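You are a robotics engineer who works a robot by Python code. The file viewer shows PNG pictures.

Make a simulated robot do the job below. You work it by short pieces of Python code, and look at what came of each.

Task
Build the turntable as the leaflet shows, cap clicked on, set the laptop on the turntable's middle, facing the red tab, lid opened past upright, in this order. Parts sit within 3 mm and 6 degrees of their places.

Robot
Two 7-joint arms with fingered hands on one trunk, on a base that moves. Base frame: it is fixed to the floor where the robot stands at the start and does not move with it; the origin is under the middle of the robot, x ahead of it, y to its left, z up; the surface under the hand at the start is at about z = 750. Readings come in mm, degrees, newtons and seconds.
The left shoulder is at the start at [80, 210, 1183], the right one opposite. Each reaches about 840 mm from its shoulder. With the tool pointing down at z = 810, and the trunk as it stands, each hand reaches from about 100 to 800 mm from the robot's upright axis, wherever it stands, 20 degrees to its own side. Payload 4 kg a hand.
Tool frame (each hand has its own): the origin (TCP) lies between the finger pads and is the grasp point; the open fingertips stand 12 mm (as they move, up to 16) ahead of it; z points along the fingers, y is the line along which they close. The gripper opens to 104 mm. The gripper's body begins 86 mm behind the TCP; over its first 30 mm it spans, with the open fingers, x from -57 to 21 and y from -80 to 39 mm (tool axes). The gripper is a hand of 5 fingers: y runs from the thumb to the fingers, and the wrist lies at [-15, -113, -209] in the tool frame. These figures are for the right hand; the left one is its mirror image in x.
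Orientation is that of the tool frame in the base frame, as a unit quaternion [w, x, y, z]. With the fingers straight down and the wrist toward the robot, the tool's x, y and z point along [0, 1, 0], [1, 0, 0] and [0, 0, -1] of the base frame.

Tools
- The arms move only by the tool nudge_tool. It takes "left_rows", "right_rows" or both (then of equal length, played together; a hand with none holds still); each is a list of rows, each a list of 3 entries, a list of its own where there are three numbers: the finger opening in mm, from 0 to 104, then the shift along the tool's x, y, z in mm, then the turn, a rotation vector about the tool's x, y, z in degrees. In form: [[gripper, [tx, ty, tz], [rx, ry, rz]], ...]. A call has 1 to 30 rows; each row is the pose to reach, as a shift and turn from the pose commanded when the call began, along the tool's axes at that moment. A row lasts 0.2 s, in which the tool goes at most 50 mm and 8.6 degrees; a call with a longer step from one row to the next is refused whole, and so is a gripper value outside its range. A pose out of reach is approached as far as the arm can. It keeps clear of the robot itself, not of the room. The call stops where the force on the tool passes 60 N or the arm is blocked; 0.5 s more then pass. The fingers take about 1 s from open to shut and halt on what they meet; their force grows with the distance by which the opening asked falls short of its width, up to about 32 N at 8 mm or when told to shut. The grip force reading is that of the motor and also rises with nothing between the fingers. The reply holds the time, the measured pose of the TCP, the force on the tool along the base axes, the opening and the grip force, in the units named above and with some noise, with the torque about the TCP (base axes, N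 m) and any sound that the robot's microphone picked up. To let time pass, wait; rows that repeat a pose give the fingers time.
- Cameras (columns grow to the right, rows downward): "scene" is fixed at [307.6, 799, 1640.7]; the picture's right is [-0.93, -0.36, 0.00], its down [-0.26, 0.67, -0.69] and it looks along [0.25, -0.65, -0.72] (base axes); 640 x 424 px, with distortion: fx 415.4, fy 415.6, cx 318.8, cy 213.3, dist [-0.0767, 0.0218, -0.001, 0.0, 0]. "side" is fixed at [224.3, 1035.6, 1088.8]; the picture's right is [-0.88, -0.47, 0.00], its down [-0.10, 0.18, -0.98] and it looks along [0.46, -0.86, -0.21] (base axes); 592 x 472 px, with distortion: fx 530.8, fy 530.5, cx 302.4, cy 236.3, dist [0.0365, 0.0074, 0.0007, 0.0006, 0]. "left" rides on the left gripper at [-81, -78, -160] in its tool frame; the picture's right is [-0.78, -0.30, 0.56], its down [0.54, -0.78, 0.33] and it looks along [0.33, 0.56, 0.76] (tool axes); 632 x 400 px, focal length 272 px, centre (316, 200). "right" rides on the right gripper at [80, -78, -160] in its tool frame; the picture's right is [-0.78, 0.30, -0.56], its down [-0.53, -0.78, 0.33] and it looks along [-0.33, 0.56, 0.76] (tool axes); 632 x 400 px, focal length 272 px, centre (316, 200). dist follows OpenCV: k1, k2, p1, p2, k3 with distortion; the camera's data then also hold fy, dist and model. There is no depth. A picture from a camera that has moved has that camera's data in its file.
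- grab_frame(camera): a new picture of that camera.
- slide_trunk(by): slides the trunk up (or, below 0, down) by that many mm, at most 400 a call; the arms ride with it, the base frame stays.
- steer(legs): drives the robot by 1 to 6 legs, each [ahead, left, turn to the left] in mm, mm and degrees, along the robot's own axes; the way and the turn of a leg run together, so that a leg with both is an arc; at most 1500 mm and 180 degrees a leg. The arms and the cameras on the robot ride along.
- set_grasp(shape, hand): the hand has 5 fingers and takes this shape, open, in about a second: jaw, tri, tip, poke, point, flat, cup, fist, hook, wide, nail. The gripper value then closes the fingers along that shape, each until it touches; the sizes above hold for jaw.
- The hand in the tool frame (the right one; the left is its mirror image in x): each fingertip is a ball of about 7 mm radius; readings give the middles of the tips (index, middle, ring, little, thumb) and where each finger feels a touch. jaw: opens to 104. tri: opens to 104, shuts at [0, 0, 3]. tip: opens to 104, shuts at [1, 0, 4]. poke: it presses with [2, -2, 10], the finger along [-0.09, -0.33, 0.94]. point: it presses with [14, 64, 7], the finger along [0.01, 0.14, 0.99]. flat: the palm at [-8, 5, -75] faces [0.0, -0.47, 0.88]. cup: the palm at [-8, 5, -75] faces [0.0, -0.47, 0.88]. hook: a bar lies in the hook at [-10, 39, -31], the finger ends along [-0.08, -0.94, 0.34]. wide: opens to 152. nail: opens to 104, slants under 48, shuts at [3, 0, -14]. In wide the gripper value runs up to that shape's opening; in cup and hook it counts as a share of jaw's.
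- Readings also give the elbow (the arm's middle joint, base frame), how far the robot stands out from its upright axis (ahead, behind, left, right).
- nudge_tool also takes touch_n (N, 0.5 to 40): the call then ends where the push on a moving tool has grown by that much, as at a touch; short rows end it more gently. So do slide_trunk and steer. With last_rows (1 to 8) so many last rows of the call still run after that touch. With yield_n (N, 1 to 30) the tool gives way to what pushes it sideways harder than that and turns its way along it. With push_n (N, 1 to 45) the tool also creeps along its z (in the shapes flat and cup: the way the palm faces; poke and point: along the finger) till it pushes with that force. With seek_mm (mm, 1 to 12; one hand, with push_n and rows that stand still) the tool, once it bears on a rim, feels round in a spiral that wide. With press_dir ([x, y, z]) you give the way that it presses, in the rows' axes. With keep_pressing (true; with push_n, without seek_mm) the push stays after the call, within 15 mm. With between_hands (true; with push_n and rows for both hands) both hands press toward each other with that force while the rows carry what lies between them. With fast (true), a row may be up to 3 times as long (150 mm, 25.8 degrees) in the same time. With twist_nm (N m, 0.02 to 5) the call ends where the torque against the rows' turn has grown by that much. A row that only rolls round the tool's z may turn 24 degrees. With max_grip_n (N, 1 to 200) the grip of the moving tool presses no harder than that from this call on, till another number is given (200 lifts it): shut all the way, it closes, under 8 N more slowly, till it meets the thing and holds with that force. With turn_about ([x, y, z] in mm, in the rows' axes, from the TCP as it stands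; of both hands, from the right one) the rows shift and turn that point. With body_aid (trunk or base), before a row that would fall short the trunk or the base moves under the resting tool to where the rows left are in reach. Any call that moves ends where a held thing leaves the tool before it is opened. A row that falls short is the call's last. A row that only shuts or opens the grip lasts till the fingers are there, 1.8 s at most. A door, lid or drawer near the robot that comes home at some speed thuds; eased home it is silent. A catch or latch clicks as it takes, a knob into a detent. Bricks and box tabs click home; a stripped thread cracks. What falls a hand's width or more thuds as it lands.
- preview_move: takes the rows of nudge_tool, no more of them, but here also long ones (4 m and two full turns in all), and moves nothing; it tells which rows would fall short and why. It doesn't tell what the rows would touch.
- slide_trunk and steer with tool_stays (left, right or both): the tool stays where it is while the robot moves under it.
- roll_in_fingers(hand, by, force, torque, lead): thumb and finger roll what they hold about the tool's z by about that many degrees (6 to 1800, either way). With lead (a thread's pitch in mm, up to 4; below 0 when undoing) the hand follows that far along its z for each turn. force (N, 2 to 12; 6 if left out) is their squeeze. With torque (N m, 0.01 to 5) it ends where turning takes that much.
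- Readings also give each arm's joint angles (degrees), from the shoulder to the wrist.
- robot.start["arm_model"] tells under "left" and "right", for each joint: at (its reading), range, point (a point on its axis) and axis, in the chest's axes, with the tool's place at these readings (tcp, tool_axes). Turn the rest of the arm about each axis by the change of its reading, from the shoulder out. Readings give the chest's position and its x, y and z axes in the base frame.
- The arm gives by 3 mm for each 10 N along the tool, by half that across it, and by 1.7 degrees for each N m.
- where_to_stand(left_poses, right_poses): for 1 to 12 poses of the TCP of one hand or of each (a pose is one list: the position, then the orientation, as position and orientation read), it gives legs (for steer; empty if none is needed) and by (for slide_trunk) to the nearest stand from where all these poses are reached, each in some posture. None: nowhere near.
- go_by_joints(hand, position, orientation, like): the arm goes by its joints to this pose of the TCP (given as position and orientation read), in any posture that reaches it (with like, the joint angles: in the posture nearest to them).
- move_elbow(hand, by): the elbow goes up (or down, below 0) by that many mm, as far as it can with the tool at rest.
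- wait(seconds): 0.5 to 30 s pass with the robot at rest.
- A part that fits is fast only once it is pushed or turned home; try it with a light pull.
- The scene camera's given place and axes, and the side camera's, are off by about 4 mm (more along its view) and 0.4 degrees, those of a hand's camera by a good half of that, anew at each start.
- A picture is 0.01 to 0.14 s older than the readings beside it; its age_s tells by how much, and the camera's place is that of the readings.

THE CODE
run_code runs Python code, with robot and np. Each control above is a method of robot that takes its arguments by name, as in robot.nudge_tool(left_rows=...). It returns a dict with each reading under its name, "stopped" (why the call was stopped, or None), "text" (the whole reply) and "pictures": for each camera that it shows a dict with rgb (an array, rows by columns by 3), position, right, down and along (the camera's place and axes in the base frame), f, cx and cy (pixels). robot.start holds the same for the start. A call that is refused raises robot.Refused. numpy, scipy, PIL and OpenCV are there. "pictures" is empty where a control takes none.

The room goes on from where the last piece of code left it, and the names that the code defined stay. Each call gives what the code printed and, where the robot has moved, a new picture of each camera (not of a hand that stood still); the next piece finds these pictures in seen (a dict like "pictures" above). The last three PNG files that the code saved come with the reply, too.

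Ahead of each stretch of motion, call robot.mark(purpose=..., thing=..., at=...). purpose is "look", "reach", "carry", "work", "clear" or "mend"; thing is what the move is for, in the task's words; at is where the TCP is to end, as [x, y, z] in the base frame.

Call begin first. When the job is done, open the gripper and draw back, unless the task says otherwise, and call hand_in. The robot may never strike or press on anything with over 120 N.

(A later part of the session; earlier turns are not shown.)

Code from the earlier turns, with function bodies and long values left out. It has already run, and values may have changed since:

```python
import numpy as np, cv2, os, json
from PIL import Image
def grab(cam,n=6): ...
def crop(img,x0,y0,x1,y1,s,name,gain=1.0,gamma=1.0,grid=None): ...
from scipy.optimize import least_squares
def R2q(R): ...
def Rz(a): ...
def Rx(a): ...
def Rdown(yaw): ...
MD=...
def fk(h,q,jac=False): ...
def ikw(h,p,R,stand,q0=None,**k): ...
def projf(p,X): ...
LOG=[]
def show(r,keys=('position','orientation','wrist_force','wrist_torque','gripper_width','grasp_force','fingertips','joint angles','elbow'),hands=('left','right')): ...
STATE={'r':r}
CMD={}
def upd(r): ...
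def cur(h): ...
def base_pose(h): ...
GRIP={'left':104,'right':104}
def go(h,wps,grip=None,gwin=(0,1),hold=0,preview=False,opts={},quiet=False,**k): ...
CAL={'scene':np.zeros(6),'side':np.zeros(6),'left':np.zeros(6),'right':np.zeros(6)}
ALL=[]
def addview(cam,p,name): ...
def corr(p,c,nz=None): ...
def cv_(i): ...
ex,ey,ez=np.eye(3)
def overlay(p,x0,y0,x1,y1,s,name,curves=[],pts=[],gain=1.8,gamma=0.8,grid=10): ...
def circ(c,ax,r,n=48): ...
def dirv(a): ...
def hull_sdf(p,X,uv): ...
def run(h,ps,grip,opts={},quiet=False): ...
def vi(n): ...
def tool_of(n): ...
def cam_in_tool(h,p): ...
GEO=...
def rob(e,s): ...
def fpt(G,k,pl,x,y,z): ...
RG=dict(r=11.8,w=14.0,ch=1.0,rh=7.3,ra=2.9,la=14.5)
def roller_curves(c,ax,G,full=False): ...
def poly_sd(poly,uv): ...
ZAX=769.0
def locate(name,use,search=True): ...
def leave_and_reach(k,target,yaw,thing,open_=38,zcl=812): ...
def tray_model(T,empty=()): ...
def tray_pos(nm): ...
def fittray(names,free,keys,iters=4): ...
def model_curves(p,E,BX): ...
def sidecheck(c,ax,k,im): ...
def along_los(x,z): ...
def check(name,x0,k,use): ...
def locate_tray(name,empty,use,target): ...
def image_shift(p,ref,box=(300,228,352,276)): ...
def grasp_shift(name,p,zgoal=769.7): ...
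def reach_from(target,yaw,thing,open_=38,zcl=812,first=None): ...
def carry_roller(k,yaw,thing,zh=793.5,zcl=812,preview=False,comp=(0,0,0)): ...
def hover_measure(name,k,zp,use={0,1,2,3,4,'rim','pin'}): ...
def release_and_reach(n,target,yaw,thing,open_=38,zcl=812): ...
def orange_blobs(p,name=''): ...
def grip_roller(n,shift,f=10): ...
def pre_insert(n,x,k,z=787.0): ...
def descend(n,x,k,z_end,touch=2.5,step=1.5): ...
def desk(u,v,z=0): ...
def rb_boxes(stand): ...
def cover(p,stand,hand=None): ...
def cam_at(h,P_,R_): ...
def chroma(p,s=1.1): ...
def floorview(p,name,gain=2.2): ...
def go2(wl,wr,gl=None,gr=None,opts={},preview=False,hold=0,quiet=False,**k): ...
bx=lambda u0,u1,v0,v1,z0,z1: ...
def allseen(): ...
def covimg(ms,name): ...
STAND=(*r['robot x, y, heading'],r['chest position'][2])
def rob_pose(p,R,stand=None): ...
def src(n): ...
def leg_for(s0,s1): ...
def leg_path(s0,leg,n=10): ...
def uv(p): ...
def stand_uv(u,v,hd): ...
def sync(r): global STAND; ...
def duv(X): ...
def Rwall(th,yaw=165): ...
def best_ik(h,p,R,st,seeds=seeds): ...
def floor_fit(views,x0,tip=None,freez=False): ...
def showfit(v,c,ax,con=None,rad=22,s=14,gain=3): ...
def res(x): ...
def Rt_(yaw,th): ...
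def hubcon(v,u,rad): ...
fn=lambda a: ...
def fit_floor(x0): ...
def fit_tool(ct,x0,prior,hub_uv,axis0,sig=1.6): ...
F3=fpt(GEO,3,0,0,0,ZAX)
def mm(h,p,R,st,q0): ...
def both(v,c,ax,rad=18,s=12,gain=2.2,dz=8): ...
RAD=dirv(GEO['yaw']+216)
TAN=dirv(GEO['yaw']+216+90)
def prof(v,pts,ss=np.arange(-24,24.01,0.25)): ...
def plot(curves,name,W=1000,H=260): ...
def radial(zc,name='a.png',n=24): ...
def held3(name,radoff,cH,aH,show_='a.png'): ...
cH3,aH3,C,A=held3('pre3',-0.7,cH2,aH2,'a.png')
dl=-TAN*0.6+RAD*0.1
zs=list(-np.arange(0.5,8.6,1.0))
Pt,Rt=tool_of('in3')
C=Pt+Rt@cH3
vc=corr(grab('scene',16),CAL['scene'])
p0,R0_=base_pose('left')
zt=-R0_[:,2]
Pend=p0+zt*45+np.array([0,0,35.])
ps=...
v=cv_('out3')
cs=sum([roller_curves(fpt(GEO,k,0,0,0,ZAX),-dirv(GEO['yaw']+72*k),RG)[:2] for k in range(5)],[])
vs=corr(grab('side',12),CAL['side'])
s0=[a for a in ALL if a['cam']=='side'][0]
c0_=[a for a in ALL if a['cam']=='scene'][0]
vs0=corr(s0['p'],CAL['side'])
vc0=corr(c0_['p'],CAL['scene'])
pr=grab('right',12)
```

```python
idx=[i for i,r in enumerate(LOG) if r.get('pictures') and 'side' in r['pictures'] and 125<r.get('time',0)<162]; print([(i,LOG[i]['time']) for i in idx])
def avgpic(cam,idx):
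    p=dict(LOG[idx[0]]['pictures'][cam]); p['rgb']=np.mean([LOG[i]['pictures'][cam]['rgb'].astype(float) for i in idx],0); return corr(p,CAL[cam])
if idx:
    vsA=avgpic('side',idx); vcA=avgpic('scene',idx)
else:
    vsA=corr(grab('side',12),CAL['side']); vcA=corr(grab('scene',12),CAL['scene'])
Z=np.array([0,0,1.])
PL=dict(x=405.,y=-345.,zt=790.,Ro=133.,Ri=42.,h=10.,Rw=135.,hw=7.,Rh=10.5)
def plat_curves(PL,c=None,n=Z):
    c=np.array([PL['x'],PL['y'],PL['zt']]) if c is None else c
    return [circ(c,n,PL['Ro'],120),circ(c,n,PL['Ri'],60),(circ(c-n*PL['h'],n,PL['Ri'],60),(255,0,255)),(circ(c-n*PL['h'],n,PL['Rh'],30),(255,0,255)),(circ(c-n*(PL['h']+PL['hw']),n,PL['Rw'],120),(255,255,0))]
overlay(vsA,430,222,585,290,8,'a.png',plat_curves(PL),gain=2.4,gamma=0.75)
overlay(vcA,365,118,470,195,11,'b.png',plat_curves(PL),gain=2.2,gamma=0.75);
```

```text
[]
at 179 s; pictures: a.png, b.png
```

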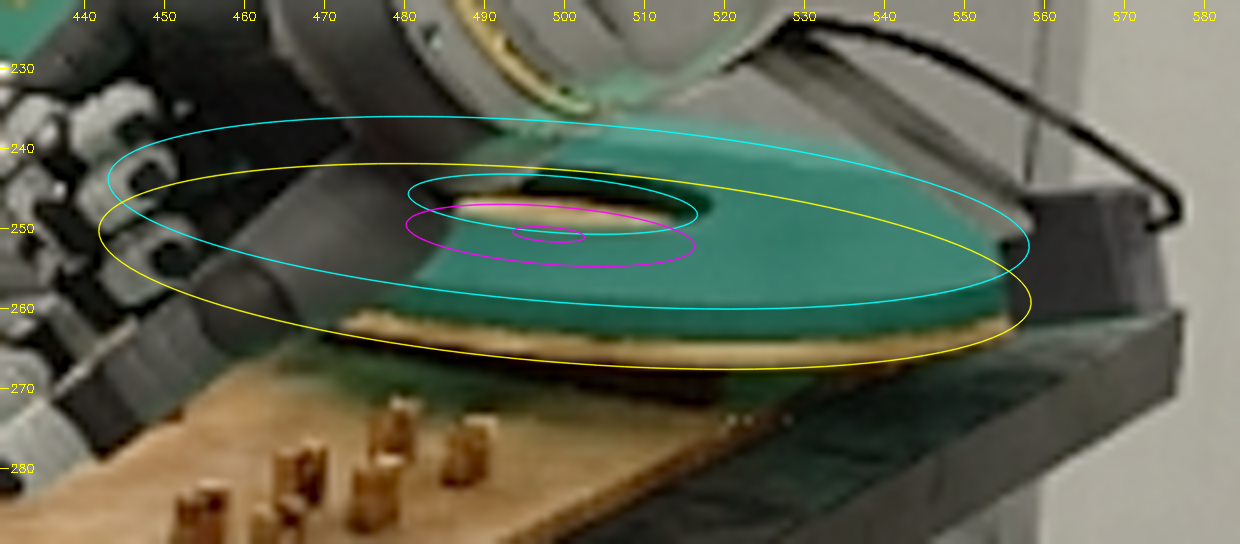

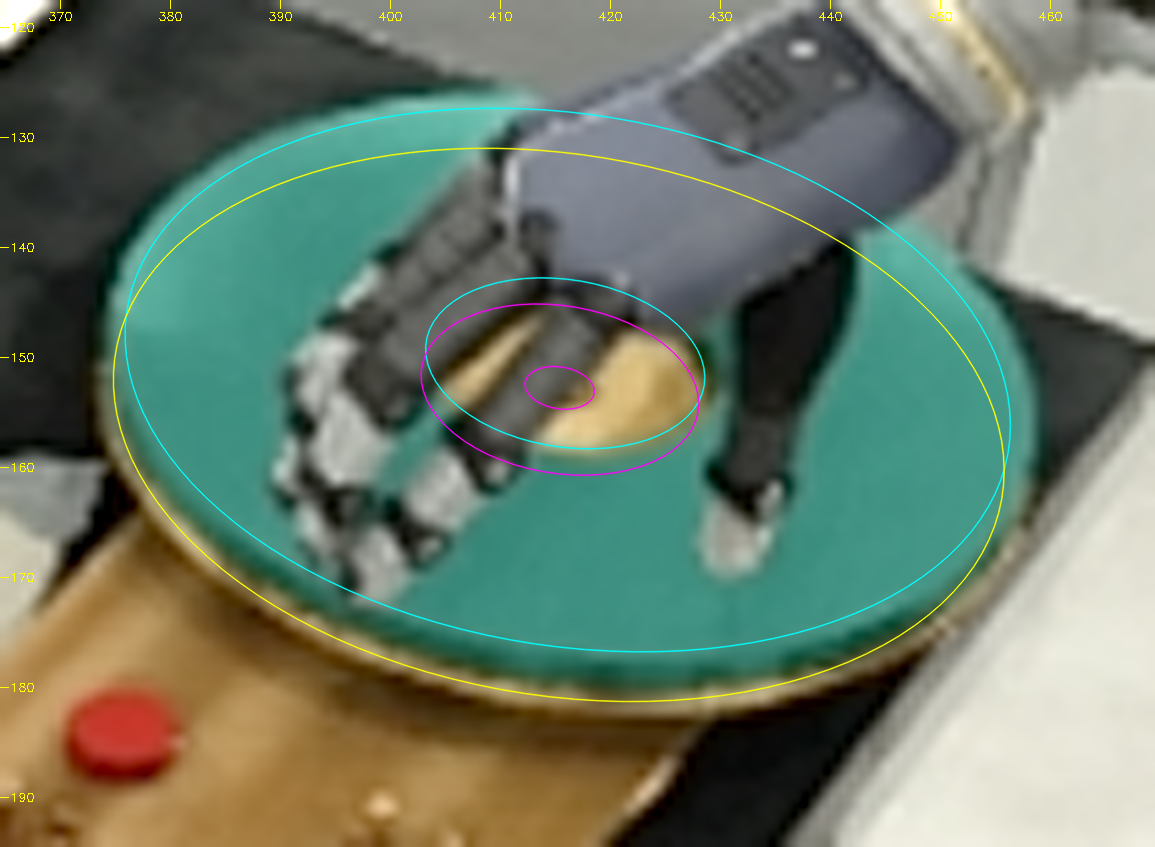

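```python
def green_con(v,up=4,box=None):
    a=v['rgb'].astype(np.float32); x0,y0=0,0
    if box: x0,y0,x1,y1=box; a=a[y0:y1,x0:x1]
    g=a[...,1]-a[...,0]; gs=cv2.GaussianBlur(g,(0,0),0.7)
    k=cv2.getStructuringElement(cv2.MORPH_ELLIPSE,(5,5)); hi=cv2.dilate(gs,k); lo=cv2.erode(gs,k)
    f=g-np.where(hi-lo>14,(hi+lo)/2,9); f[hi<14]=-5
    f=cv2.resize(f,None,fx=up,fy=up,interpolation=cv2.INTER_CUBIC)
    cs,_=cv2.findContours((f>0).astype(np.uint8),cv2.RETR_LIST,cv2.CHAIN_APPROX_NONE)
    cs=[((c.reshape(-1,2)+0.5)/up-0.5+[x0,y0])[::up*2] for c in cs if len(c)>30*up]
    if not cs: return np.zeros((0,2))
    c=np.vstack(cs); H,W=v['rgb'].shape[:2]
    return c[(c[:,0]>2)&(c[:,0]<W-3)&(c[:,1]>2)&(c[:,1]<H-3)]
def plat_sd(v,c,n,PL,con):
    o=np.vstack([circ(c,n,PL['Ro'],120),circ(c-n*PL['h'],n,PL['Ro'],120)])
    o=o[(o-v['position'])@v['along']>25]
    e1=hull_sdf(v,o,con)
    e2=np.maximum(hull_sdf(v,circ(c,n,PL['Ri'],60),con),hull_sdf(v,circ(c-n*PL['h'],n,PL['Ri'],60),con))
    return e1,e2
Cp=np.array([PL['x'],PL['y'],PL['zt']])
for a in ALL[:16]:
    v=cv_(a['name']); u=projf(v,Cp)[0]; d=(Cp-v['position'])@v['along']
    if d>0 and 0<u[0]<v['rgb'].shape[1] and 0<u[1]<v['rgb'].shape[0]: print(a['name'],u.round(0),round(d))
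PV=[vs0,vsA,vcA,cv_('D1'),cv_('S2'),corr(pr,CAL['right'],ALL[vi('backR')]['noise']),cv_('R0'),cv_('R1')]
PCON=[green_con(v) for v in PV]
PL.update(Ro=138.,Ri=44.,y=-347.,x=403.)
keys=['x','y','zt','Ro','Ri','h']
for it,thr in enumerate((4,2.5,1.2,1.0)):
    c=np.array([PL['x'],PL['y'],PL['zt']]); sel=[]
    for v,con in zip(PV,PCON):
        e1,e2=plat_sd(v,c,Z,PL,con); s=max(1,900/np.linalg.norm(c-v['position']))**(0.7 if it<2 else 0.4); sel.append((con[np.abs(e1)<thr*s],con[np.abs(e2)<thr*s]))
    def res(x):
        G=dict(PL); G.update(zip(keys,x)); c=np.array([G['x'],G['y'],G['zt']]); out=[]
        for j,(v,(a,b)) in enumerate(zip(PV,sel)):
            dc=x[len(keys)+3*(j-5):][:3] if j>=5 else np.zeros(3)
            if len(a): out.append(rob(plat_sd(v,c+dc,Z,G,a)[0],0.4)*0.4)
            if len(b): out.append(rob(plat_sd(v,c+dc,Z,G,b)[1],0.4)*0.4)
        return np.concatenate(out+[x[len(keys):]/1.5])
    x0=np.r_[[PL[k] for k in keys],np.zeros(9) if it==0 else xs[6:]]
    sol=least_squares(lambda d:res(x0+d),np.zeros(15),jac=lambda d:np.array([(res(x0+d+0.1*e)-res(x0+d-0.1*e))/0.2 for e in np.eye(15)]).T,max_nfev=8); xs=x0+sol.x; PL.update(zip(keys,xs))
    print(xs.round(1),[(len(a),len(b)) for a,b in sel])
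PL['Rw']=PL['Ro']+2.5
overlay(vs0,430,222,585,290,8,'a.png',plat_curves(PL),gain=2.4,gamma=0.75)
overlay(vcA,365,118,470,195,11,'b.png',plat_curves(PL),gain=2.2,gamma=0.75)
overlay(PV[6],0,0,632,400,2,'c.png',plat_curves(PL),gain=2.2,gamma=0.75,grid=50);
```

```text
S0 [416. 150.] 1376
S2 [416. 150.] 1376
D0 [498. 247.] 1333
D1 [498. 247.] 1333
L2 [290.  48.] 373
R0 [260. 390.] 347
L3 [261.  15.] 333
L4 [261.  15.] 333
L8 [273.  37.] 305
[ 403.1 -343.6  792.8  138.8   45.4    9.4    1.     1.9    1.4    0.1    0.4    0.6   -0.4    0.5    1.3] [(89, 39), (74, 19), (93, 21), (127, 34), (47, 20), (70, 0), (148, 62), (131, 0)]
[ 403.1 -343.6  792.8  138.8   45.4    9.4    0.9    1.9    1.3    0.1    0.4    0.6   -0.4    0.5    1.3] [(88, 33), (65, 17), (87, 17), (127, 34), (46, 18), (70, 0), (145, 58), (131, 0)]
[ 403.2 -343.6  792.8  138.7   45.4    9.4    0.7    1.5    0.2    0.1    0.5    0.8   -0.4    0.6    1.4] [(86, 27), (59, 16), (84, 13), (127, 28), (44, 16), (10, 0), (143, 56), (131, 0)]
[ 403.2 -343.9  792.8  138.7   45.4    9.4    0.     0.     0.     0.1    0.8    0.9   -0.4    0.8    1.5] [(85, 27), (59, 16), (84, 13), (126, 28), (44, 16), (0, 0), (143, 56), (131, 0)]
at 179 s; pictures: a.png, b.png, c.png
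```

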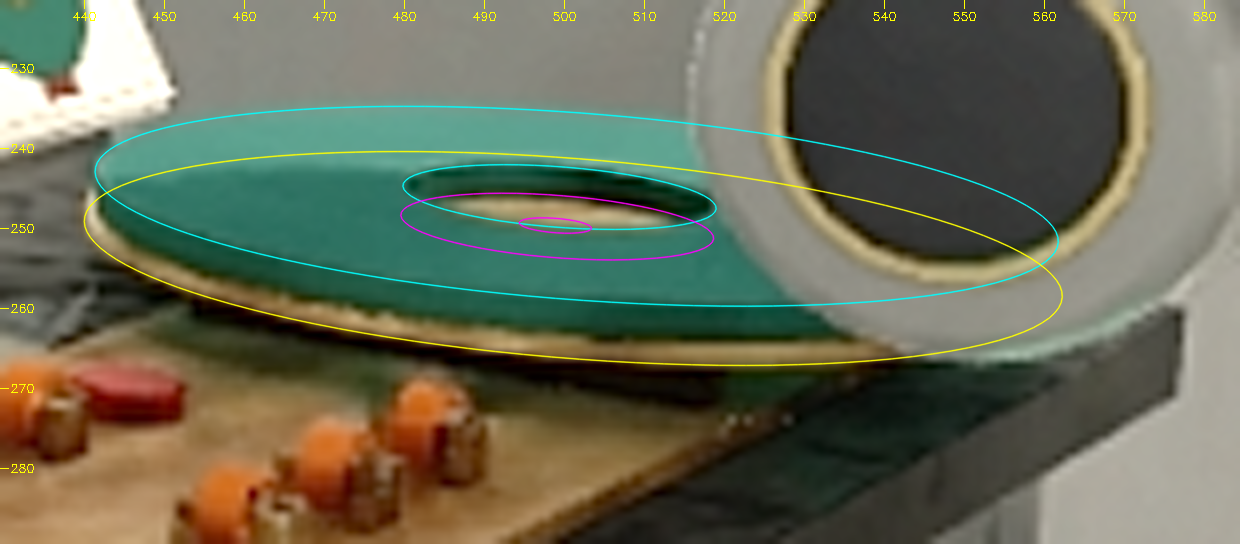

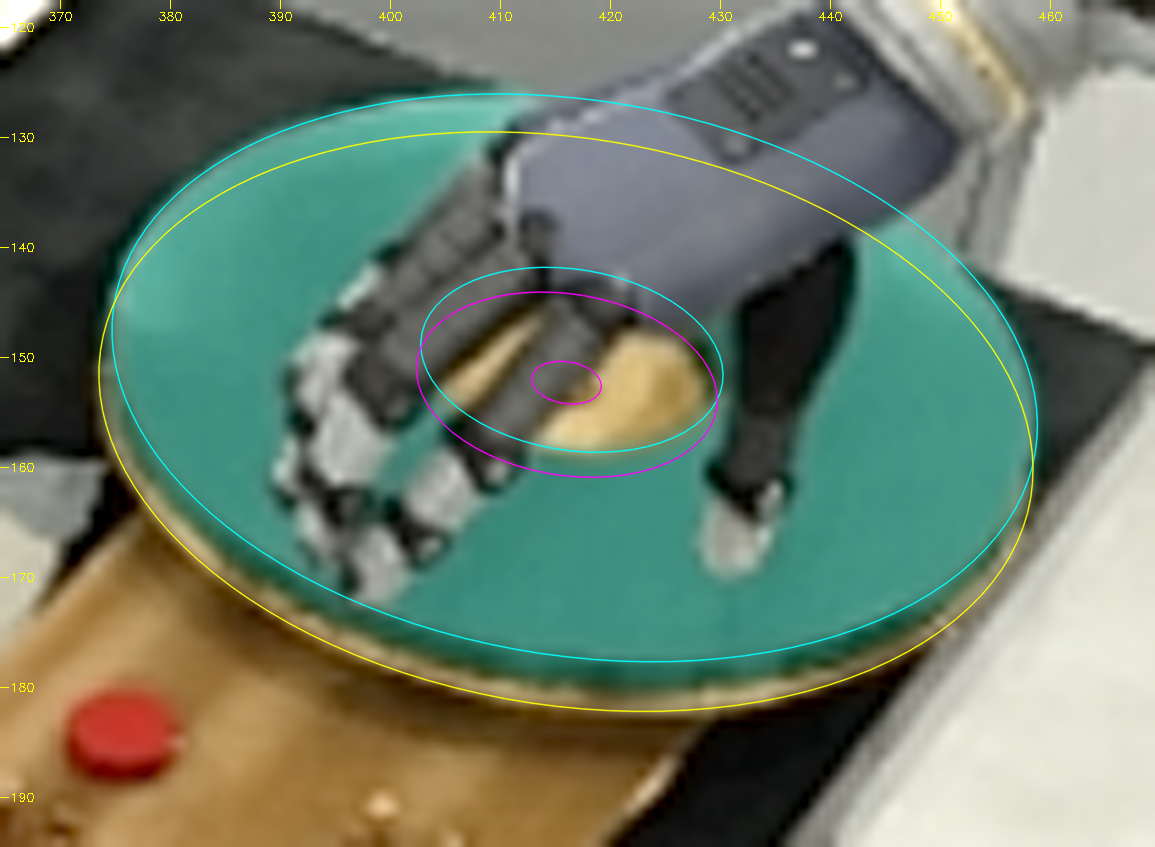

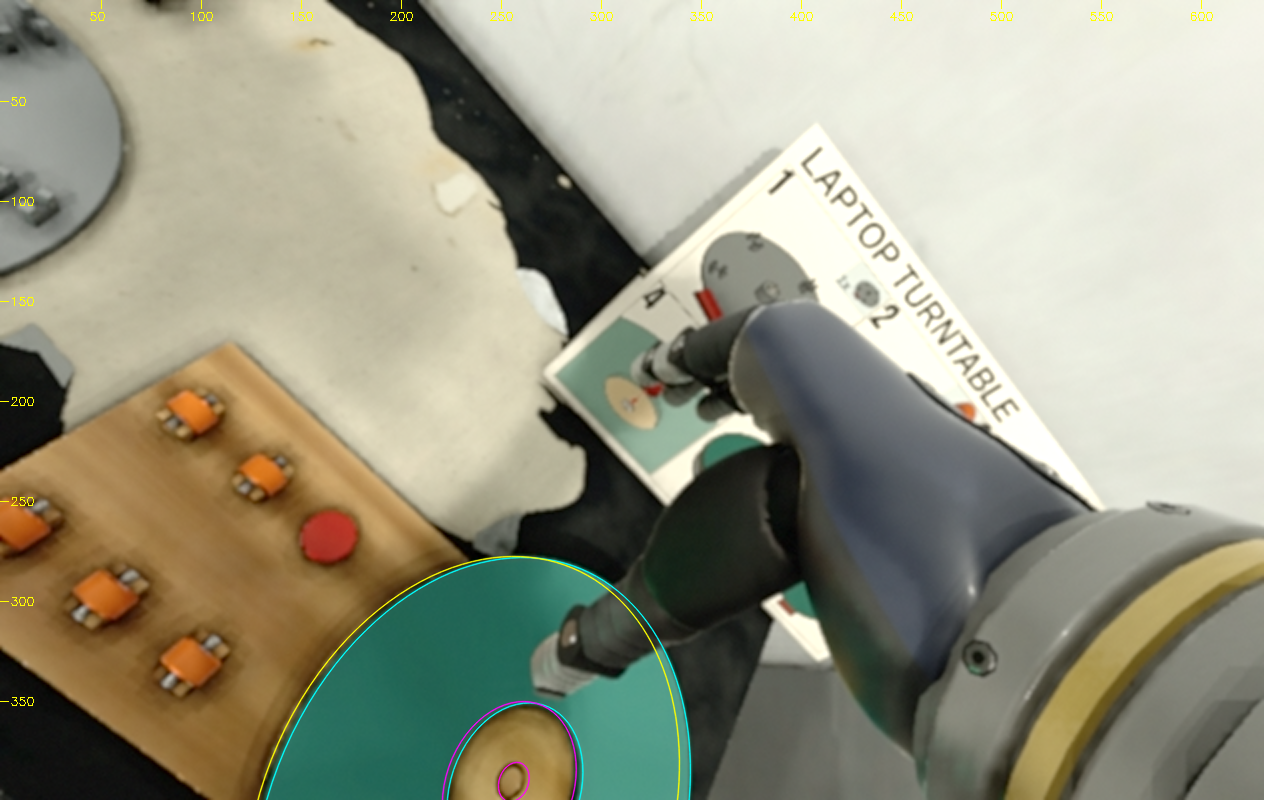

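```python
PCn=np.array([PL['x'],PL['y'],PL['zt']]); psi=-5
def Rplat(psi,t=5.6): return Rdown(psi)@Rx(-t)
Rp=Rplat(psi); print('tool y',Rp[:,1])
Ppre=np.r_[(PCn-92*dirv(psi))[:2],875]
sync(STATE['r'])
qr=np.array(STATE['r']['right_joint angles'])
for seed in ([0,10,-30,120,20,-90,0],[20,-20,-40,120,20,-80,30],MD['right']['at']):
    q,e,m,pts=ikw('right',Ppre,Rp,STAND,np.array(seed,float)); print(q.round(0),round(e,1),m.min().round(0),pts[3].round(0))
qn=q
Rb=Rz(STAND[2]); o=np.array([STAND[0],STAND[1],STAND[3]])
for s in np.linspace(0,1,7):
    p,R,pts=fk('right',qr+(qn-qr)*s); print((Rb@p+o).round(0),(Rb@pts[3]+o).round(0),(Rb@pts[5]+o).round(0),(Rb@R)[:,2].round(2))
Rw=Rdown(-32); Pw=np.array([600,245,1030.])-Rw@np.array([-81,-78,-160.]); print(Pw)
cw=cam_at('left',Pw,Rw); print(projf(cw,np.array([580.2,193,790])))
go('left',[(Pw,Rw)],preview=True)
```

```text
tool y [ 0.99 -0.09  0.1 ]
STAND (37.0, -45.3, -12.1, 1199.6) uv [ 47. -34.] stopped None
[  5. -24.  13. 137.  20. -74. -21.] 0.0 10.0 [ -61. -222.  932.]
[  5. -24.  13. 137.  20. -74. -20.] 0.0 10.0 [ -62. -222.  932.]
[ -7. -25.  21. 137.  21. -72. -16.] 0.0 10.0 [ -74. -246.  936.]
[ 377. -109.  913.] [ 116.   24. 1138.] [ 267. -231. 1086.] [ 0.19  0.17 -0.97]
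[ 441. -255.  954.] [ 167.  -25. 1051.] [ 275. -297. 1119.] [ 0.36 -0.09 -0.93]
[ 454. -356. 1002.] [ 184. -100.  978.] [ 265. -336. 1146.] [ 0.43 -0.31 -0.85]
[ 444. -405. 1023.] [ 158. -179.  927.] [ 252. -352. 1154.] [ 0.43 -0.42 -0.8 ]
[ 421. -414. 1000.] [  94. -239.  902.] [ 236. -357. 1140.] [ 0.38 -0.42 -0.82]
[ 377. -392.  940.] [   9. -263.  905.] [ 212. -354. 1108.] [ 0.26 -0.29 -0.92]
[ 312. -336.  875.] [ -74. -246.  936.] [ 177. -339. 1072.] [ 0.1  -0.01 -1.  ]
[709.07 272.36 870.  ]
[[592.15 267.26]]
9 every row is in reach
left fingertips at the last pose, as now bent (base frame): [[731.0, 256.0, 869.0], [710.0, 279.0, 921.0], [716.0, 295.0, 928.0], [721.0, 305.0, 935.0], [687.0, 284.0, 869.0]]
at 179 s; pictures: scene, side
```

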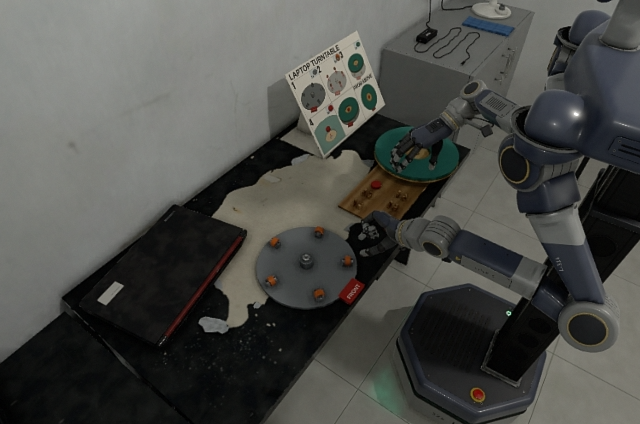

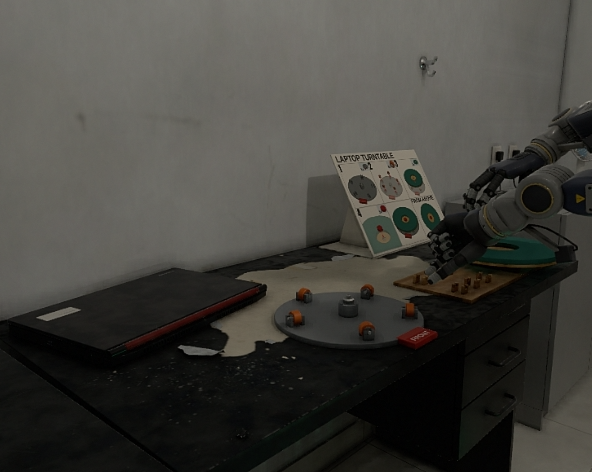

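```python
Rw=Rdown(-40); Pw=np.array([560,225,1030.])-Rw@np.array([-81,-78,-160.]); cw=cam_at('left',Pw,Rw); print(Pw,projf(cw,np.array([580.2,193,790])))
psi=10; Rp=Rplat(psi); Ppre=np.r_[(PCn-93*dirv(psi))[:2],845]
qn,e,m,pts=ikw('right',Ppre,Rp,STAND,np.array([10,-20,-5,130,20,-75,-20.])); print(qn.round(0),e,m.min(),pts[3].round(0))
for s in np.linspace(0,1,7):
    p,R,pts=fk('right',qr+(qn-qr)*s); print((Rb@p+o).round(0),(Rb@pts[3]+o).round(0))
robot.mark(purpose='clear',thing='turntable',at=[float(v) for v in Pw])
r=go('left',[(Pw,Rw)])
robot.mark(purpose='reach',thing='platter',at=[float(Ppre[0]),float(Ppre[1]),789.])
upd(robot.set_grasp(shape='tri',hand='right')); GRIP['right']=104
r=upd(robot.go_by_joints(hand='right',position=[float(v) for v in Ppre],orientation=[float(v) for v in R2q(Rp)],like=[float(v) for v in qn])); CMD['right']=(Ppre,Rp); show(r)
```

```text
[671.82 236.91 870.  ] [[496.68 262.22]]
[-21. -24.  45. 126.  43. -73. -37.] 1.7492891683127392e-13 20.698903035534002 [ -68. -274.  932.]
[ 377. -109.  913.] [ 116.   24. 1138.]
[ 442. -232.  940.] [ 158.  -20. 1053.]
[ 464. -323.  972.] [171. -88. 981.]
[ 460. -375.  984.] [ 149. -164.  929.]
[ 436. -395.  961.] [  94. -229.  903.]
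[ 388. -391.  907.] [  16. -269.  904.]
[ 312. -360.  845.] [ -68. -274.  932.]
t 182.1 stopped None base [37.0, -45.3, -12.1] chest [40.0, -44.5, 1198.5]
  left {'position': [670.3, 235.6, 872.4], 'orientation': [0.001, 0.908, 0.418, 0.0], 'wrist_force': [-0.4, 0.3, 1.0], 'wrist_torque': [0.0, -0.02, 0.01], 'gripper_width': 36.6, 'grasp_force': 0.0, 'fingertips': [[0.1, 26.3, 3.5], [8.1, -3.8, -48.0], [24.8, -7.3, -54.8], [36.1, -7.9, -62.4], [0.2, -25.9, 3.4]], 'joint angles': [19.6, 45.6, 26.7, 65.6, 15.9, -93.9, -66.8], 'elbow': [359.1, 163.0, 977.7]}
  ["left joints allow a turn about the tool's z of: [60.0, -180.0]"]
  rows 9 err [-1.5 -1.3  2.4] [-0.1  -0.05 -0.56]
t 187.5 stopped None base [37.0, -45.3, -12.1] chest [38.3, -44.2, 1200.2]
  left {'position': [670.0, 233.7, 872.0], 'orientation': [0.001, 0.908, 0.419, 0.002], 'wrist_force': [0.0, 0.5, -0.5], 'wrist_torque': [-0.01, -0.02, 0.01], 'gripper_width': 36.6, 'grasp_force': 0.1, 'fingertips': [[0.1, 26.3, 3.5], [8.1, -3.8, -48.0], [24.8, -7.3, -54.8], [36.1, -7.9, -62.4], [0.2, -25.9, 3.4]], 'joint angles': [19.5, 45.4, 26.7, 65.6, 15.9, -93.5, -67.0], 'elbow': [358.4, 159.1, 977.9]}
  right {'position': [313.0, -360.0, 845.6], 'orientation': [0.032, 0.643, 0.765, 0.038], 'wrist_force': [0.1, 0.2, 0.0], 'wrist_torque': [0.01, 0.0, -0.03], 'gripper_width': 102.0, 'grasp_force': 0.0, 'fingertips': [[9.4, 58.1, 3.1], [-9.4, 59.4, 4.2], [-25.2, -6.8, -55.3], [-36.4, -7.2, -60.4], [0.0, -60.1, 1.5]], 'joint angles': [-19.6, -25.0, 43.9, 126.8, 43.7, -73.0, -37.6], 'elbow': [-69.7, -274.7, 936.2]}
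at 188 s; pictures: scene, right, left, side
```

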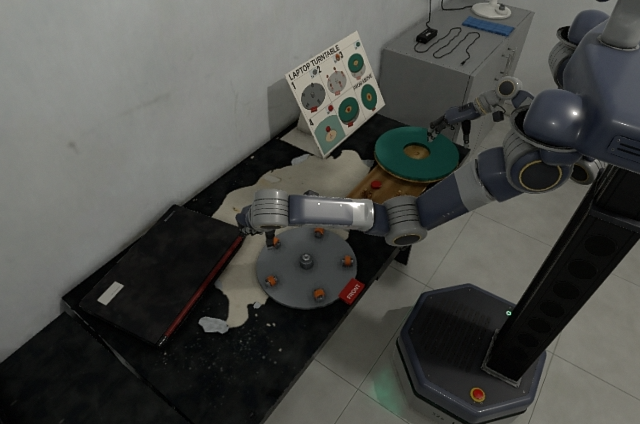

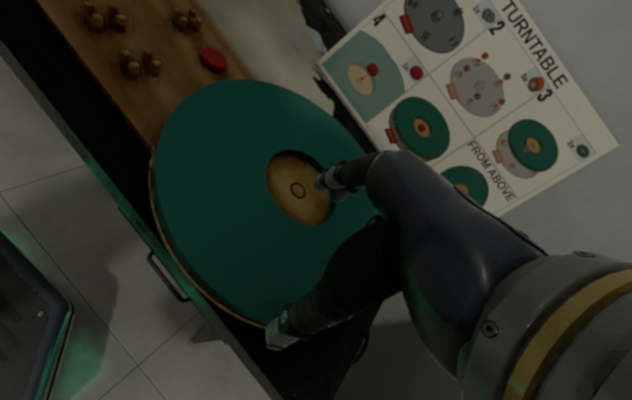

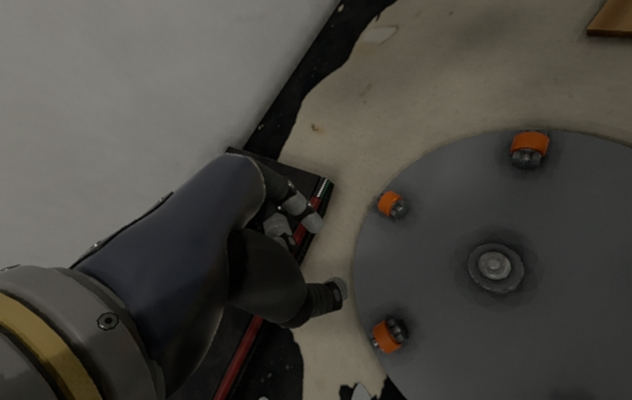

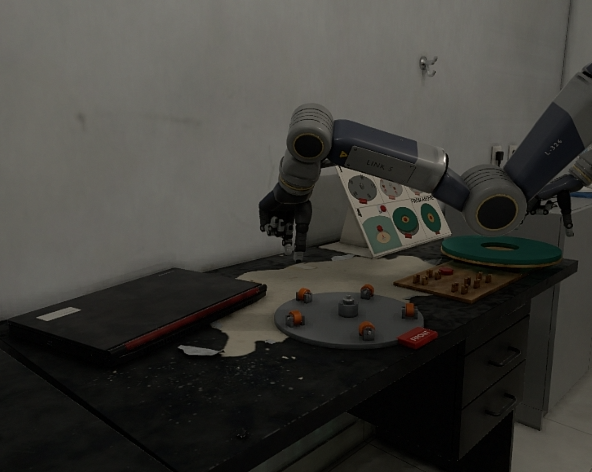

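```python
pr=grab('right',16); addview('right',pr,'plat1'); vr=corr(pr,CAL['right']); Pt,Rt=tool_of('plat1')
RHAND=np.array([[632,245],[545,245],[420,142],[365,145],[310,172],[310,200],[345,215],[315,262],[258,325],[262,355],[300,355],[400,300],[450,400],[632,400]])
def inpoly(poly,pts): return np.array([cv2.pointPolygonTest(poly.astype(np.float32),(float(a),float(b)),False)>=0 for a,b in pts],bool)
def fit_plat(views,c0,n0=Z,masks=None,tilt=0.3,shape=[],thr=(6,3,1.5,1.0),zprior=None,verbose=True):
    cons=[]
    for j,v in enumerate(views):
        con=green_con(v)
        if masks and masks[j] is not None: con=con[~inpoly(masks[j],con)]
        cons.append(con)
    e1_=np.cross(n0,ey); e1_/=np.linalg.norm(e1_); e2_=np.cross(n0,e1_)
    G=dict(PL); x=np.r_[c0,0,0,[PL[k] for k in shape]]
    def parts(x):
        G.update(zip(shape,x[5:])); n=n0+np.radians(x[3])*e1_+np.radians(x[4])*e2_; return x[:3],n/np.linalg.norm(n)
    for t in thr:
        c,n=parts(x); sel=[]
        for v,con in zip(views,cons):
            e1,e2=plat_sd(v,c,n,G,con); sel.append((con[np.abs(e1)<t],con[np.abs(e2)<t]))
        def res(x):
            c,n=parts(x); out=[x[3:5]/tilt]
            if zprior: out.append([(x[2]-zprior[0])/zprior[1]])
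            for v,(a,b) in zip(views,sel):
                if len(a): out.append(rob(plat_sd(v,c,n,G,a)[0],max(0.4,t/3))*0.3)
                if len(b): out.append(rob(plat_sd(v,c,n,G,b)[1],max(0.4,t/3))*0.3)
            return np.concatenate(out)
        x0=x.copy(); sol=least_squares(lambda d:res(x0+d),np.zeros(len(x)),jac=lambda d:np.array([(res(x0+d+0.05*e)-res(x0+d-0.05*e))/0.1 for e in np.eye(len(x))]).T,max_nfev=8); x=x0+sol.x
    c,n=parts(x)
    if verbose: print('plat',x.round(2),'sd',np.sqrt(np.diag(np.linalg.inv(sol.jac.T@sol.jac))).round(2),[(len(a),len(b)) for a,b in sel],'mad',[np.median(np.abs(plat_sd(v,c,n,G,a)[0])).round(2) for v,(a,b) in zip(views,sel) if len(a)])
    return c,n,G
c,n,G=fit_plat([vr],PCn,masks=[RHAND],shape=['Ri','h'])
c,n,G=fit_plat([vr],PCn,masks=[RHAND])
print('tool (camera-derived)',Pt,'reading',cur('right')[0],'centre in tool',Rt.T@(c-Pt))
ct=cam_in_tool('right',pr); tips=np.array(STATE['r']['right_fingertips'])
overlay(vr,130,60,400,360,3.6,'a.png',plat_curves(G,c,n)+[(circ(Pt+Rt@t,(Pt+Rt@t-vr['position'])/np.linalg.norm(Pt+Rt@t-vr['position']),7),(255,0,0)) for t in tips[[0,1,4]]],gain=2.8,gamma=0.75,grid=20)
crop(pr['rgb'],310,0,632,230,4,'b.png',gain=2.0,gamma=0.8)
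crop(pr['rgb'],265,150,345,230,12,'c.png',gain=3.0,gamma=0.8,grid=10);
```

```text
plat [ 405.07 -342.44  792.72   -0.21    0.01   44.98    9.8 ] sd [0.36 0.16 0.48 0.19 0.19 0.36 1.2 ] [(206, 54)] mad [np.float64(0.23)]
plat [ 404.69 -342.61  793.54   -0.26   -0.15] sd [0.26 0.17 0.44 0.15 0.19] [(211, 55)] mad [np.float64(0.27)]
tool (camera-derived) [ 312.86 -358.85  846.01] reading [ 313.  -360.   845.6] centre in tool [ 0.35 87.65 61.39]
at 188 s; pictures: a.png, b.png, c.png
```

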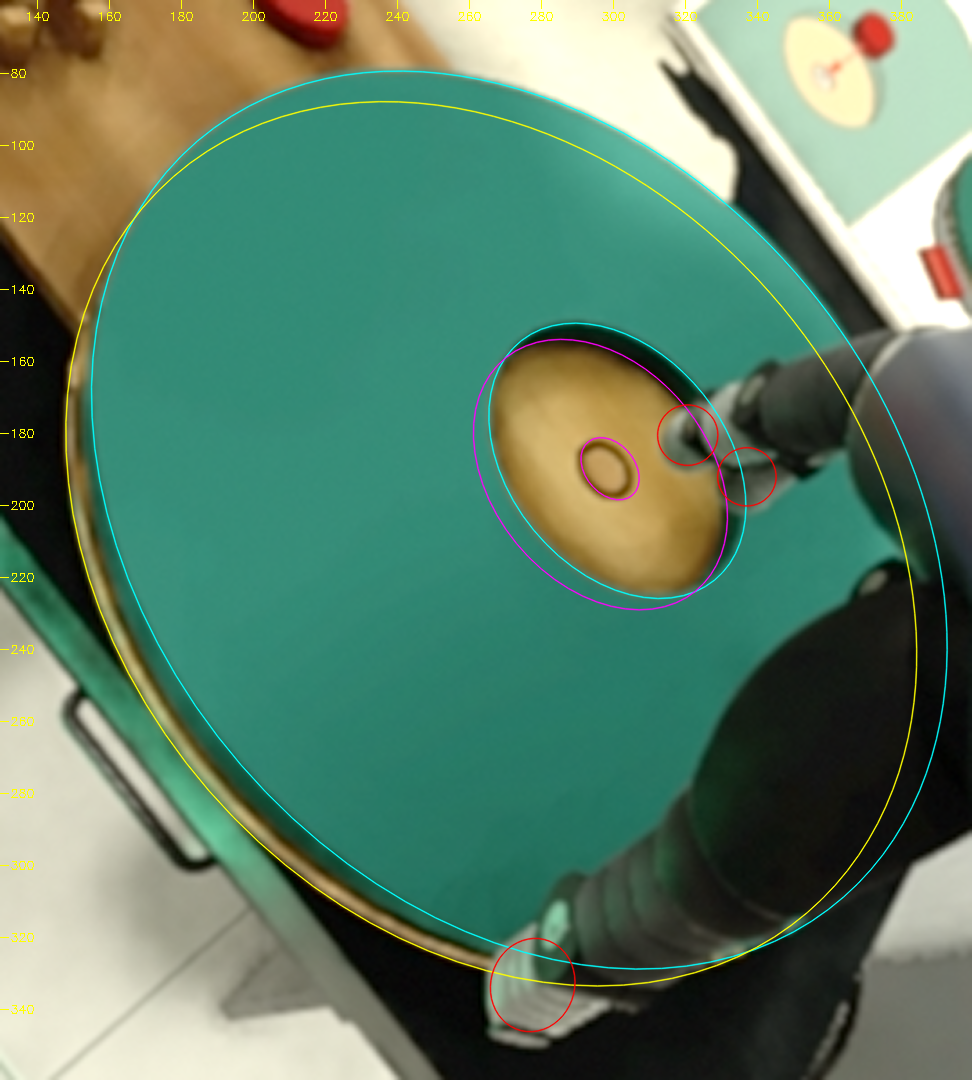

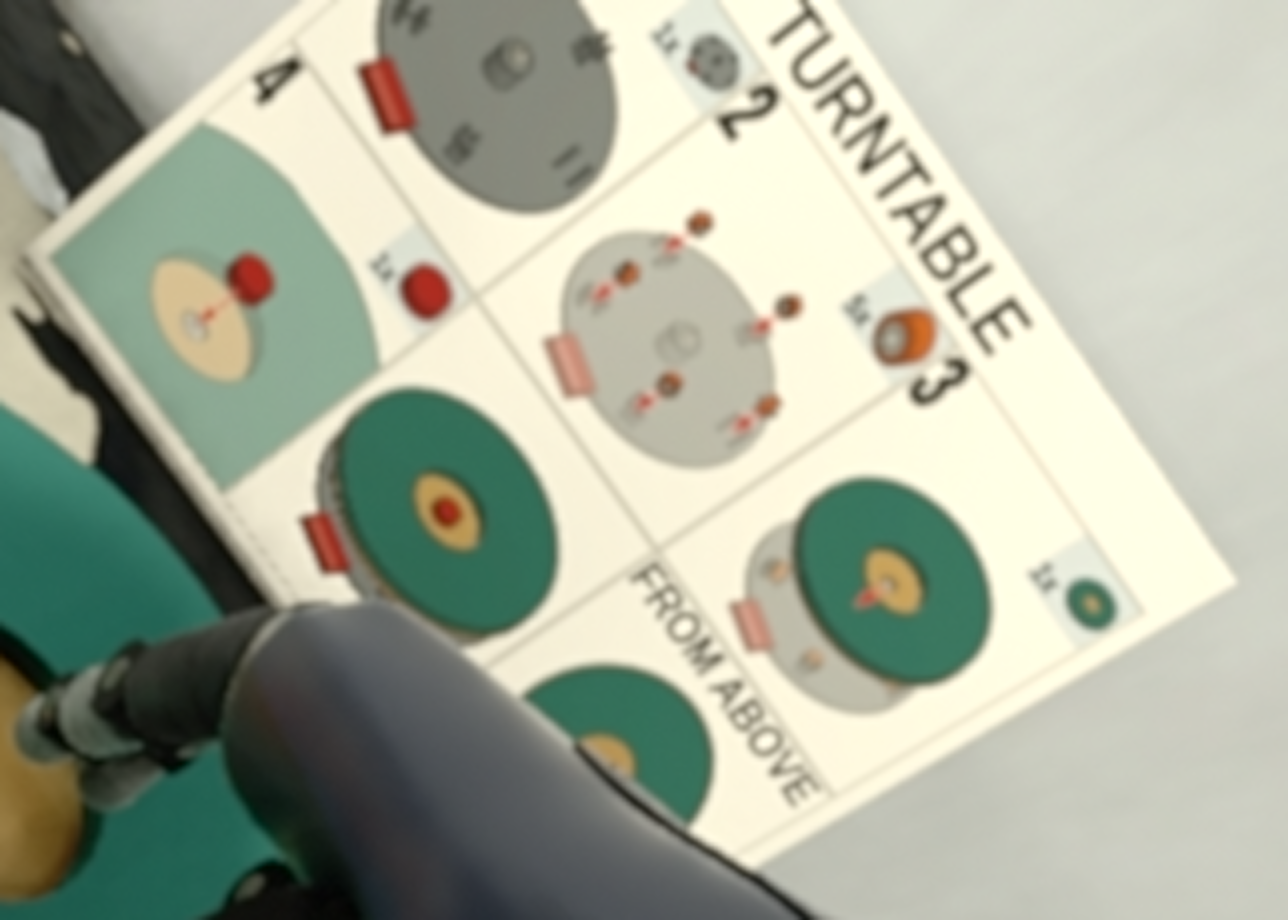

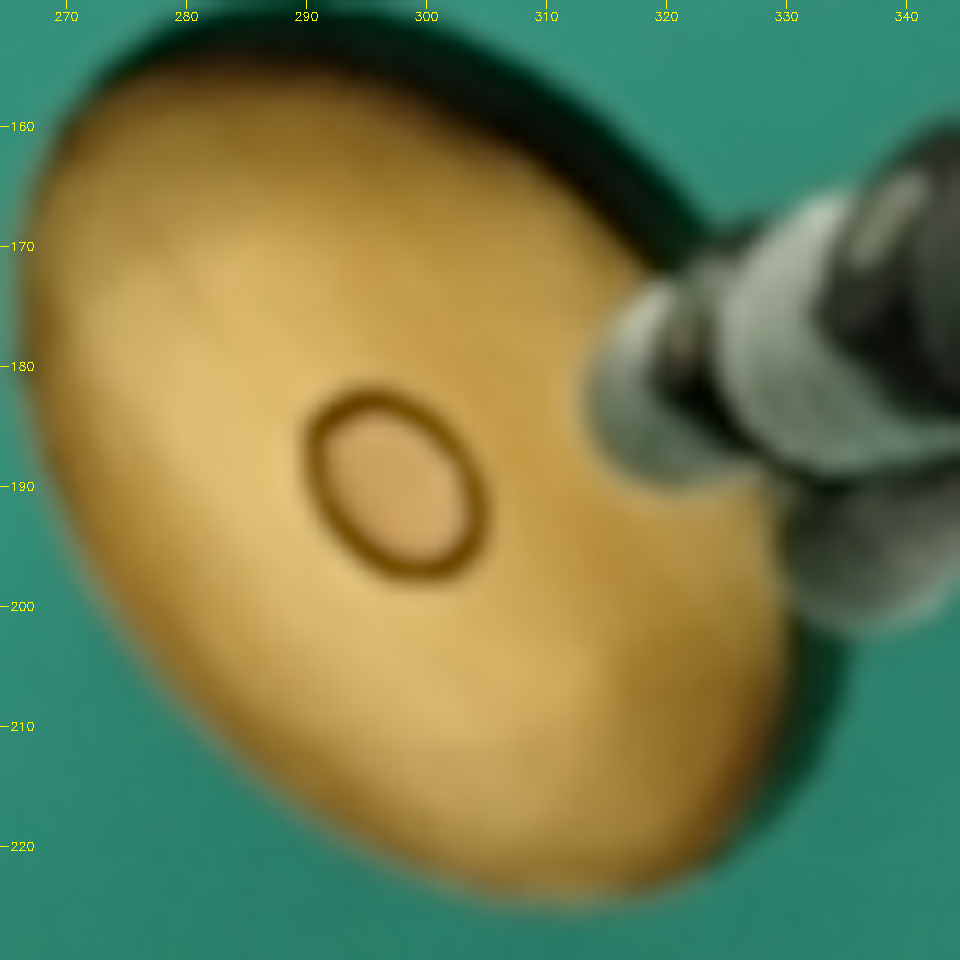

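```python
PL.update(Ri=45.1,h=10.,Rh=9.8,hw=7.5)
Cpl=np.array([404.8,-342.5,793.2])   # in the right camera's frame of this view
CMD['right']=(Pt,Rt)
Pn=np.r_[(Cpl-91.8*dirv(psi))[:2],802.]
r=go('right',[(Pn,Rt)],step=16,grip=104)
pr=grab('right',16); addview('right',pr,'plat2'); vr=corr(pr,CAL['right']); Pt,Rt=tool_of('plat2')
c,n,G=fit_plat([vr],Cpl,masks=[RHAND])
tips=np.array(STATE['r']['right_fingertips'])
def tipinfo(Pt,Rt,c,tips):
    for nm,t in zip(('index','middle','thumb'),tips[[0,1,4]]):
        X=Pt+Rt@t; print(nm,'r',np.linalg.norm((X-c)[:2]).round(1),'z rel top',(X[2]-c[2]).round(1))
    print('lateral',((c-Pt)@Rt[:,0]).round(1))
tipinfo(Pt,Rt,c,tips)
overlay(vr,130,20,450,380,3,'a.png',plat_curves(G,c,n),gain=2.8,gamma=0.75,grid=20);
```

```text
t 188.7 stopped None base [37.0, -45.3, -12.1] chest [38.3, -44.3, 1200.2]
  right {'position': [312.5, -360.5, 800.9], 'orientation': [0.031, 0.643, 0.765, 0.038], 'wrist_force': [0.2, -0.4, 0.0], 'wrist_torque': [0.0, -0.01, -0.01], 'gripper_width': 102.0, 'grasp_force': 0.1, 'fingertips': [[9.4, 58.1, 3.1], [-9.4, 59.4, 4.2], [-25.2, -6.8, -55.3], [-36.4, -7.2, -60.4], [0.0, -60.1, 1.5]], 'joint angles': [-18.6, -28.3, 38.4, 120.1, 44.0, -62.9, -41.0], 'elbow': [-85.0, -271.9, 945.0]}
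  ["right joints allow a turn about the tool's z of: [120.0, -40.0]"]
  rows 4 err [-1.9 -2.1 -1.1] [-0.01  0.02  0.15]
plat [ 406.09 -342.72  793.23    0.07   -0.13] sd [0.15 0.14 0.23 0.11 0.17] [(226, 31)] mad [np.float64(0.33)]
index r 35.8 z rel top 11.5
middle r 34.6 z rel top 10.5
thumb r 152.4 z rel top 1.2
lateral 0.3
at 189 s; pictures: scene, right, side, a.png
```

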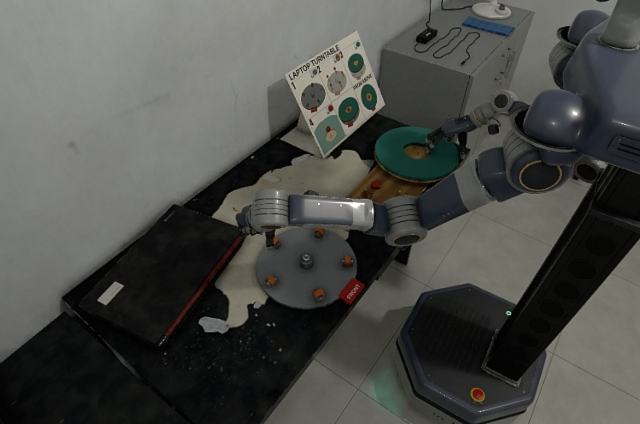

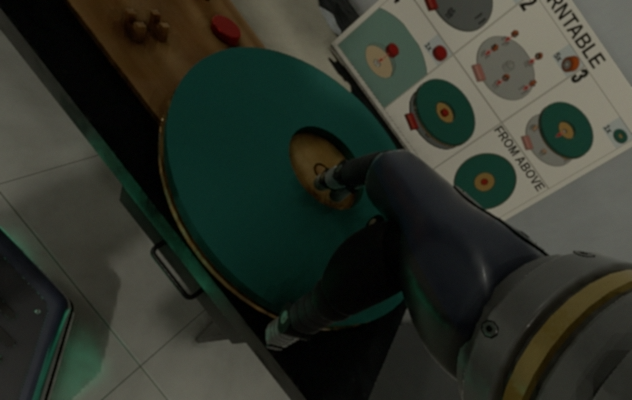

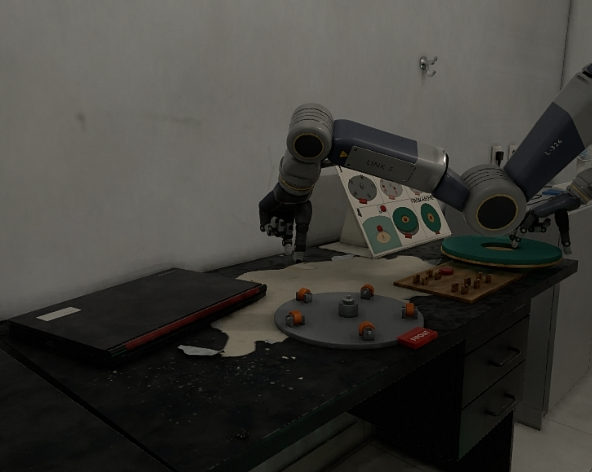

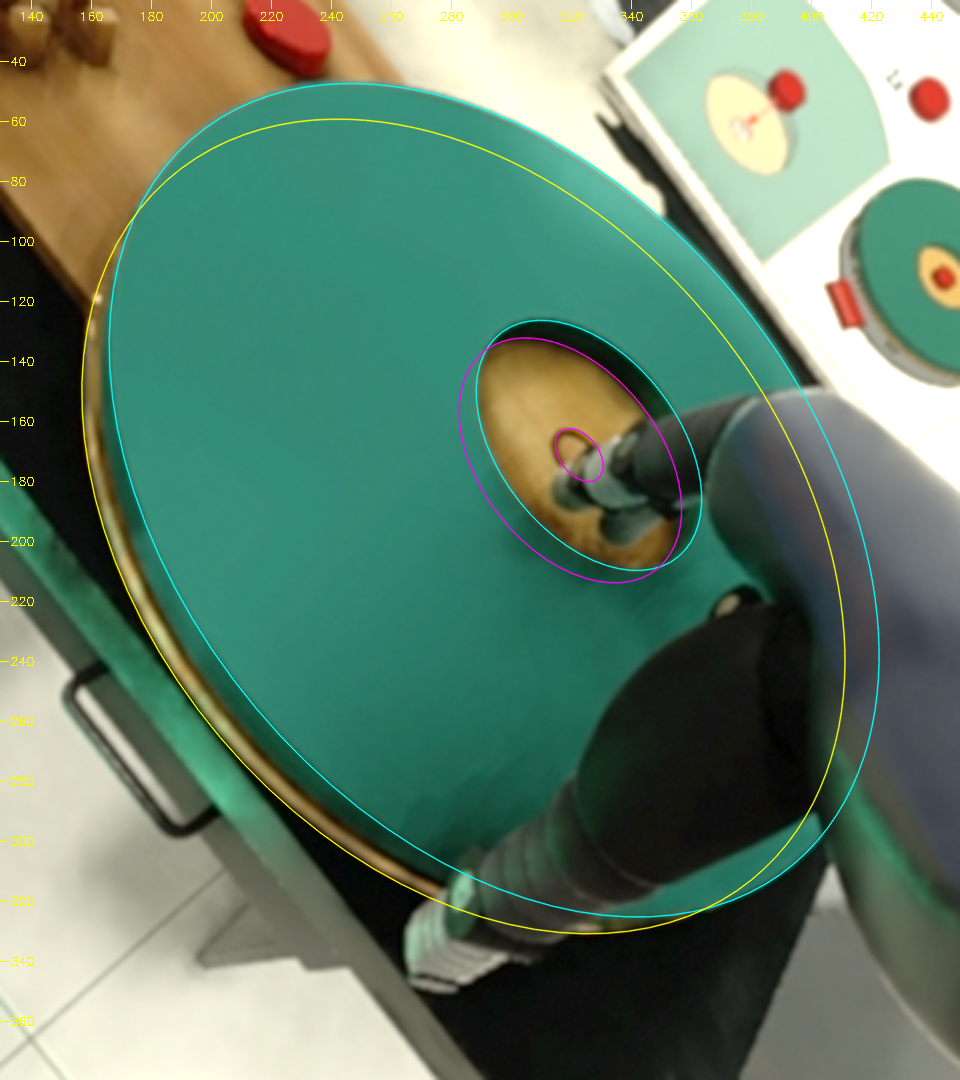

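```python
p0,R0_=base_pose('right'); dl=dirv(psi)*0.3
zs=[-3,-6,-8.5,-10.5,-11.7,-12.7,-13.5,-14.3,-15.0]
r=run('right',[(p0+dl+[0,0,z],R0_) for z in zs],104,opts=dict(touch_n=2.0))
pr=grab('right',16); addview('right',pr,'plat3'); vr=corr(pr,CAL['right']); Pt,Rt=tool_of('plat3')
c,n,G=fit_plat([vr],c,masks=[RHAND],thr=(4,1.5,1.0)); tipinfo(Pt,Rt,c,np.array(r['right_fingertips']))
crop(pr['rgb'],240,110,420,370,4,'a.png',gain=3,gamma=0.75,grid=20);
```

```text
t 190.6 stopped stopped in row 7 (right hand): the force on the tool changed by as much as was asked; the commanded pose now lies on the row's line, as far along as the tool got base [37.0, -45.3, -12.1] chest [38.3, -44.2, 1200.2]
  right {'position': [313.5, -358.9, 791.0], 'orientation': [0.033, 0.643, 0.765, 0.038], 'wrist_force': [1.0, 0.2, 0.2], 'wrist_torque': [0.0, -0.05, 0.0], 'gripper_width': 102.0, 'grasp_force': 0.0, 'fingertips': [[9.4, 58.1, 3.1], [-9.4, 59.4, 4.2], [-25.2, -6.8, -55.3], [-36.4, -7.2, -60.4], [0.0, -60.1, 1.5]], 'joint angles': [-18.4, -28.8, 36.9, 118.2, 44.0, -60.2, -41.9], 'elbow': [-90.4, -274.1, 947.5]}
  ["right joints allow a turn about the tool's z of: [120.0, -40.0]", "stopped in row 7 (right hand): the force on the tool changed by as much as was asked; the commanded pose now lies on the row's line, as far along as the tool got"]
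  right_touch: [-, [-11.2, 61.8, 12.2], -, -, -]
  rows 9 err [-1.2 -0.5  4. ] [-0.16 -0.15  0.14]
plat [ 404.14 -342.21  792.78    0.16   -0.31] sd [0.13 0.12 0.2  0.09 0.14] [(234, 27)] mad [np.float64(0.24)]
index r 34.9 z rel top -0.2
middle r 33.4 z rel top -1.2
thumb r 151.3 z rel top -10.5
lateral -0.2
at 191 s; pictures: scene, right, side, a.png
```

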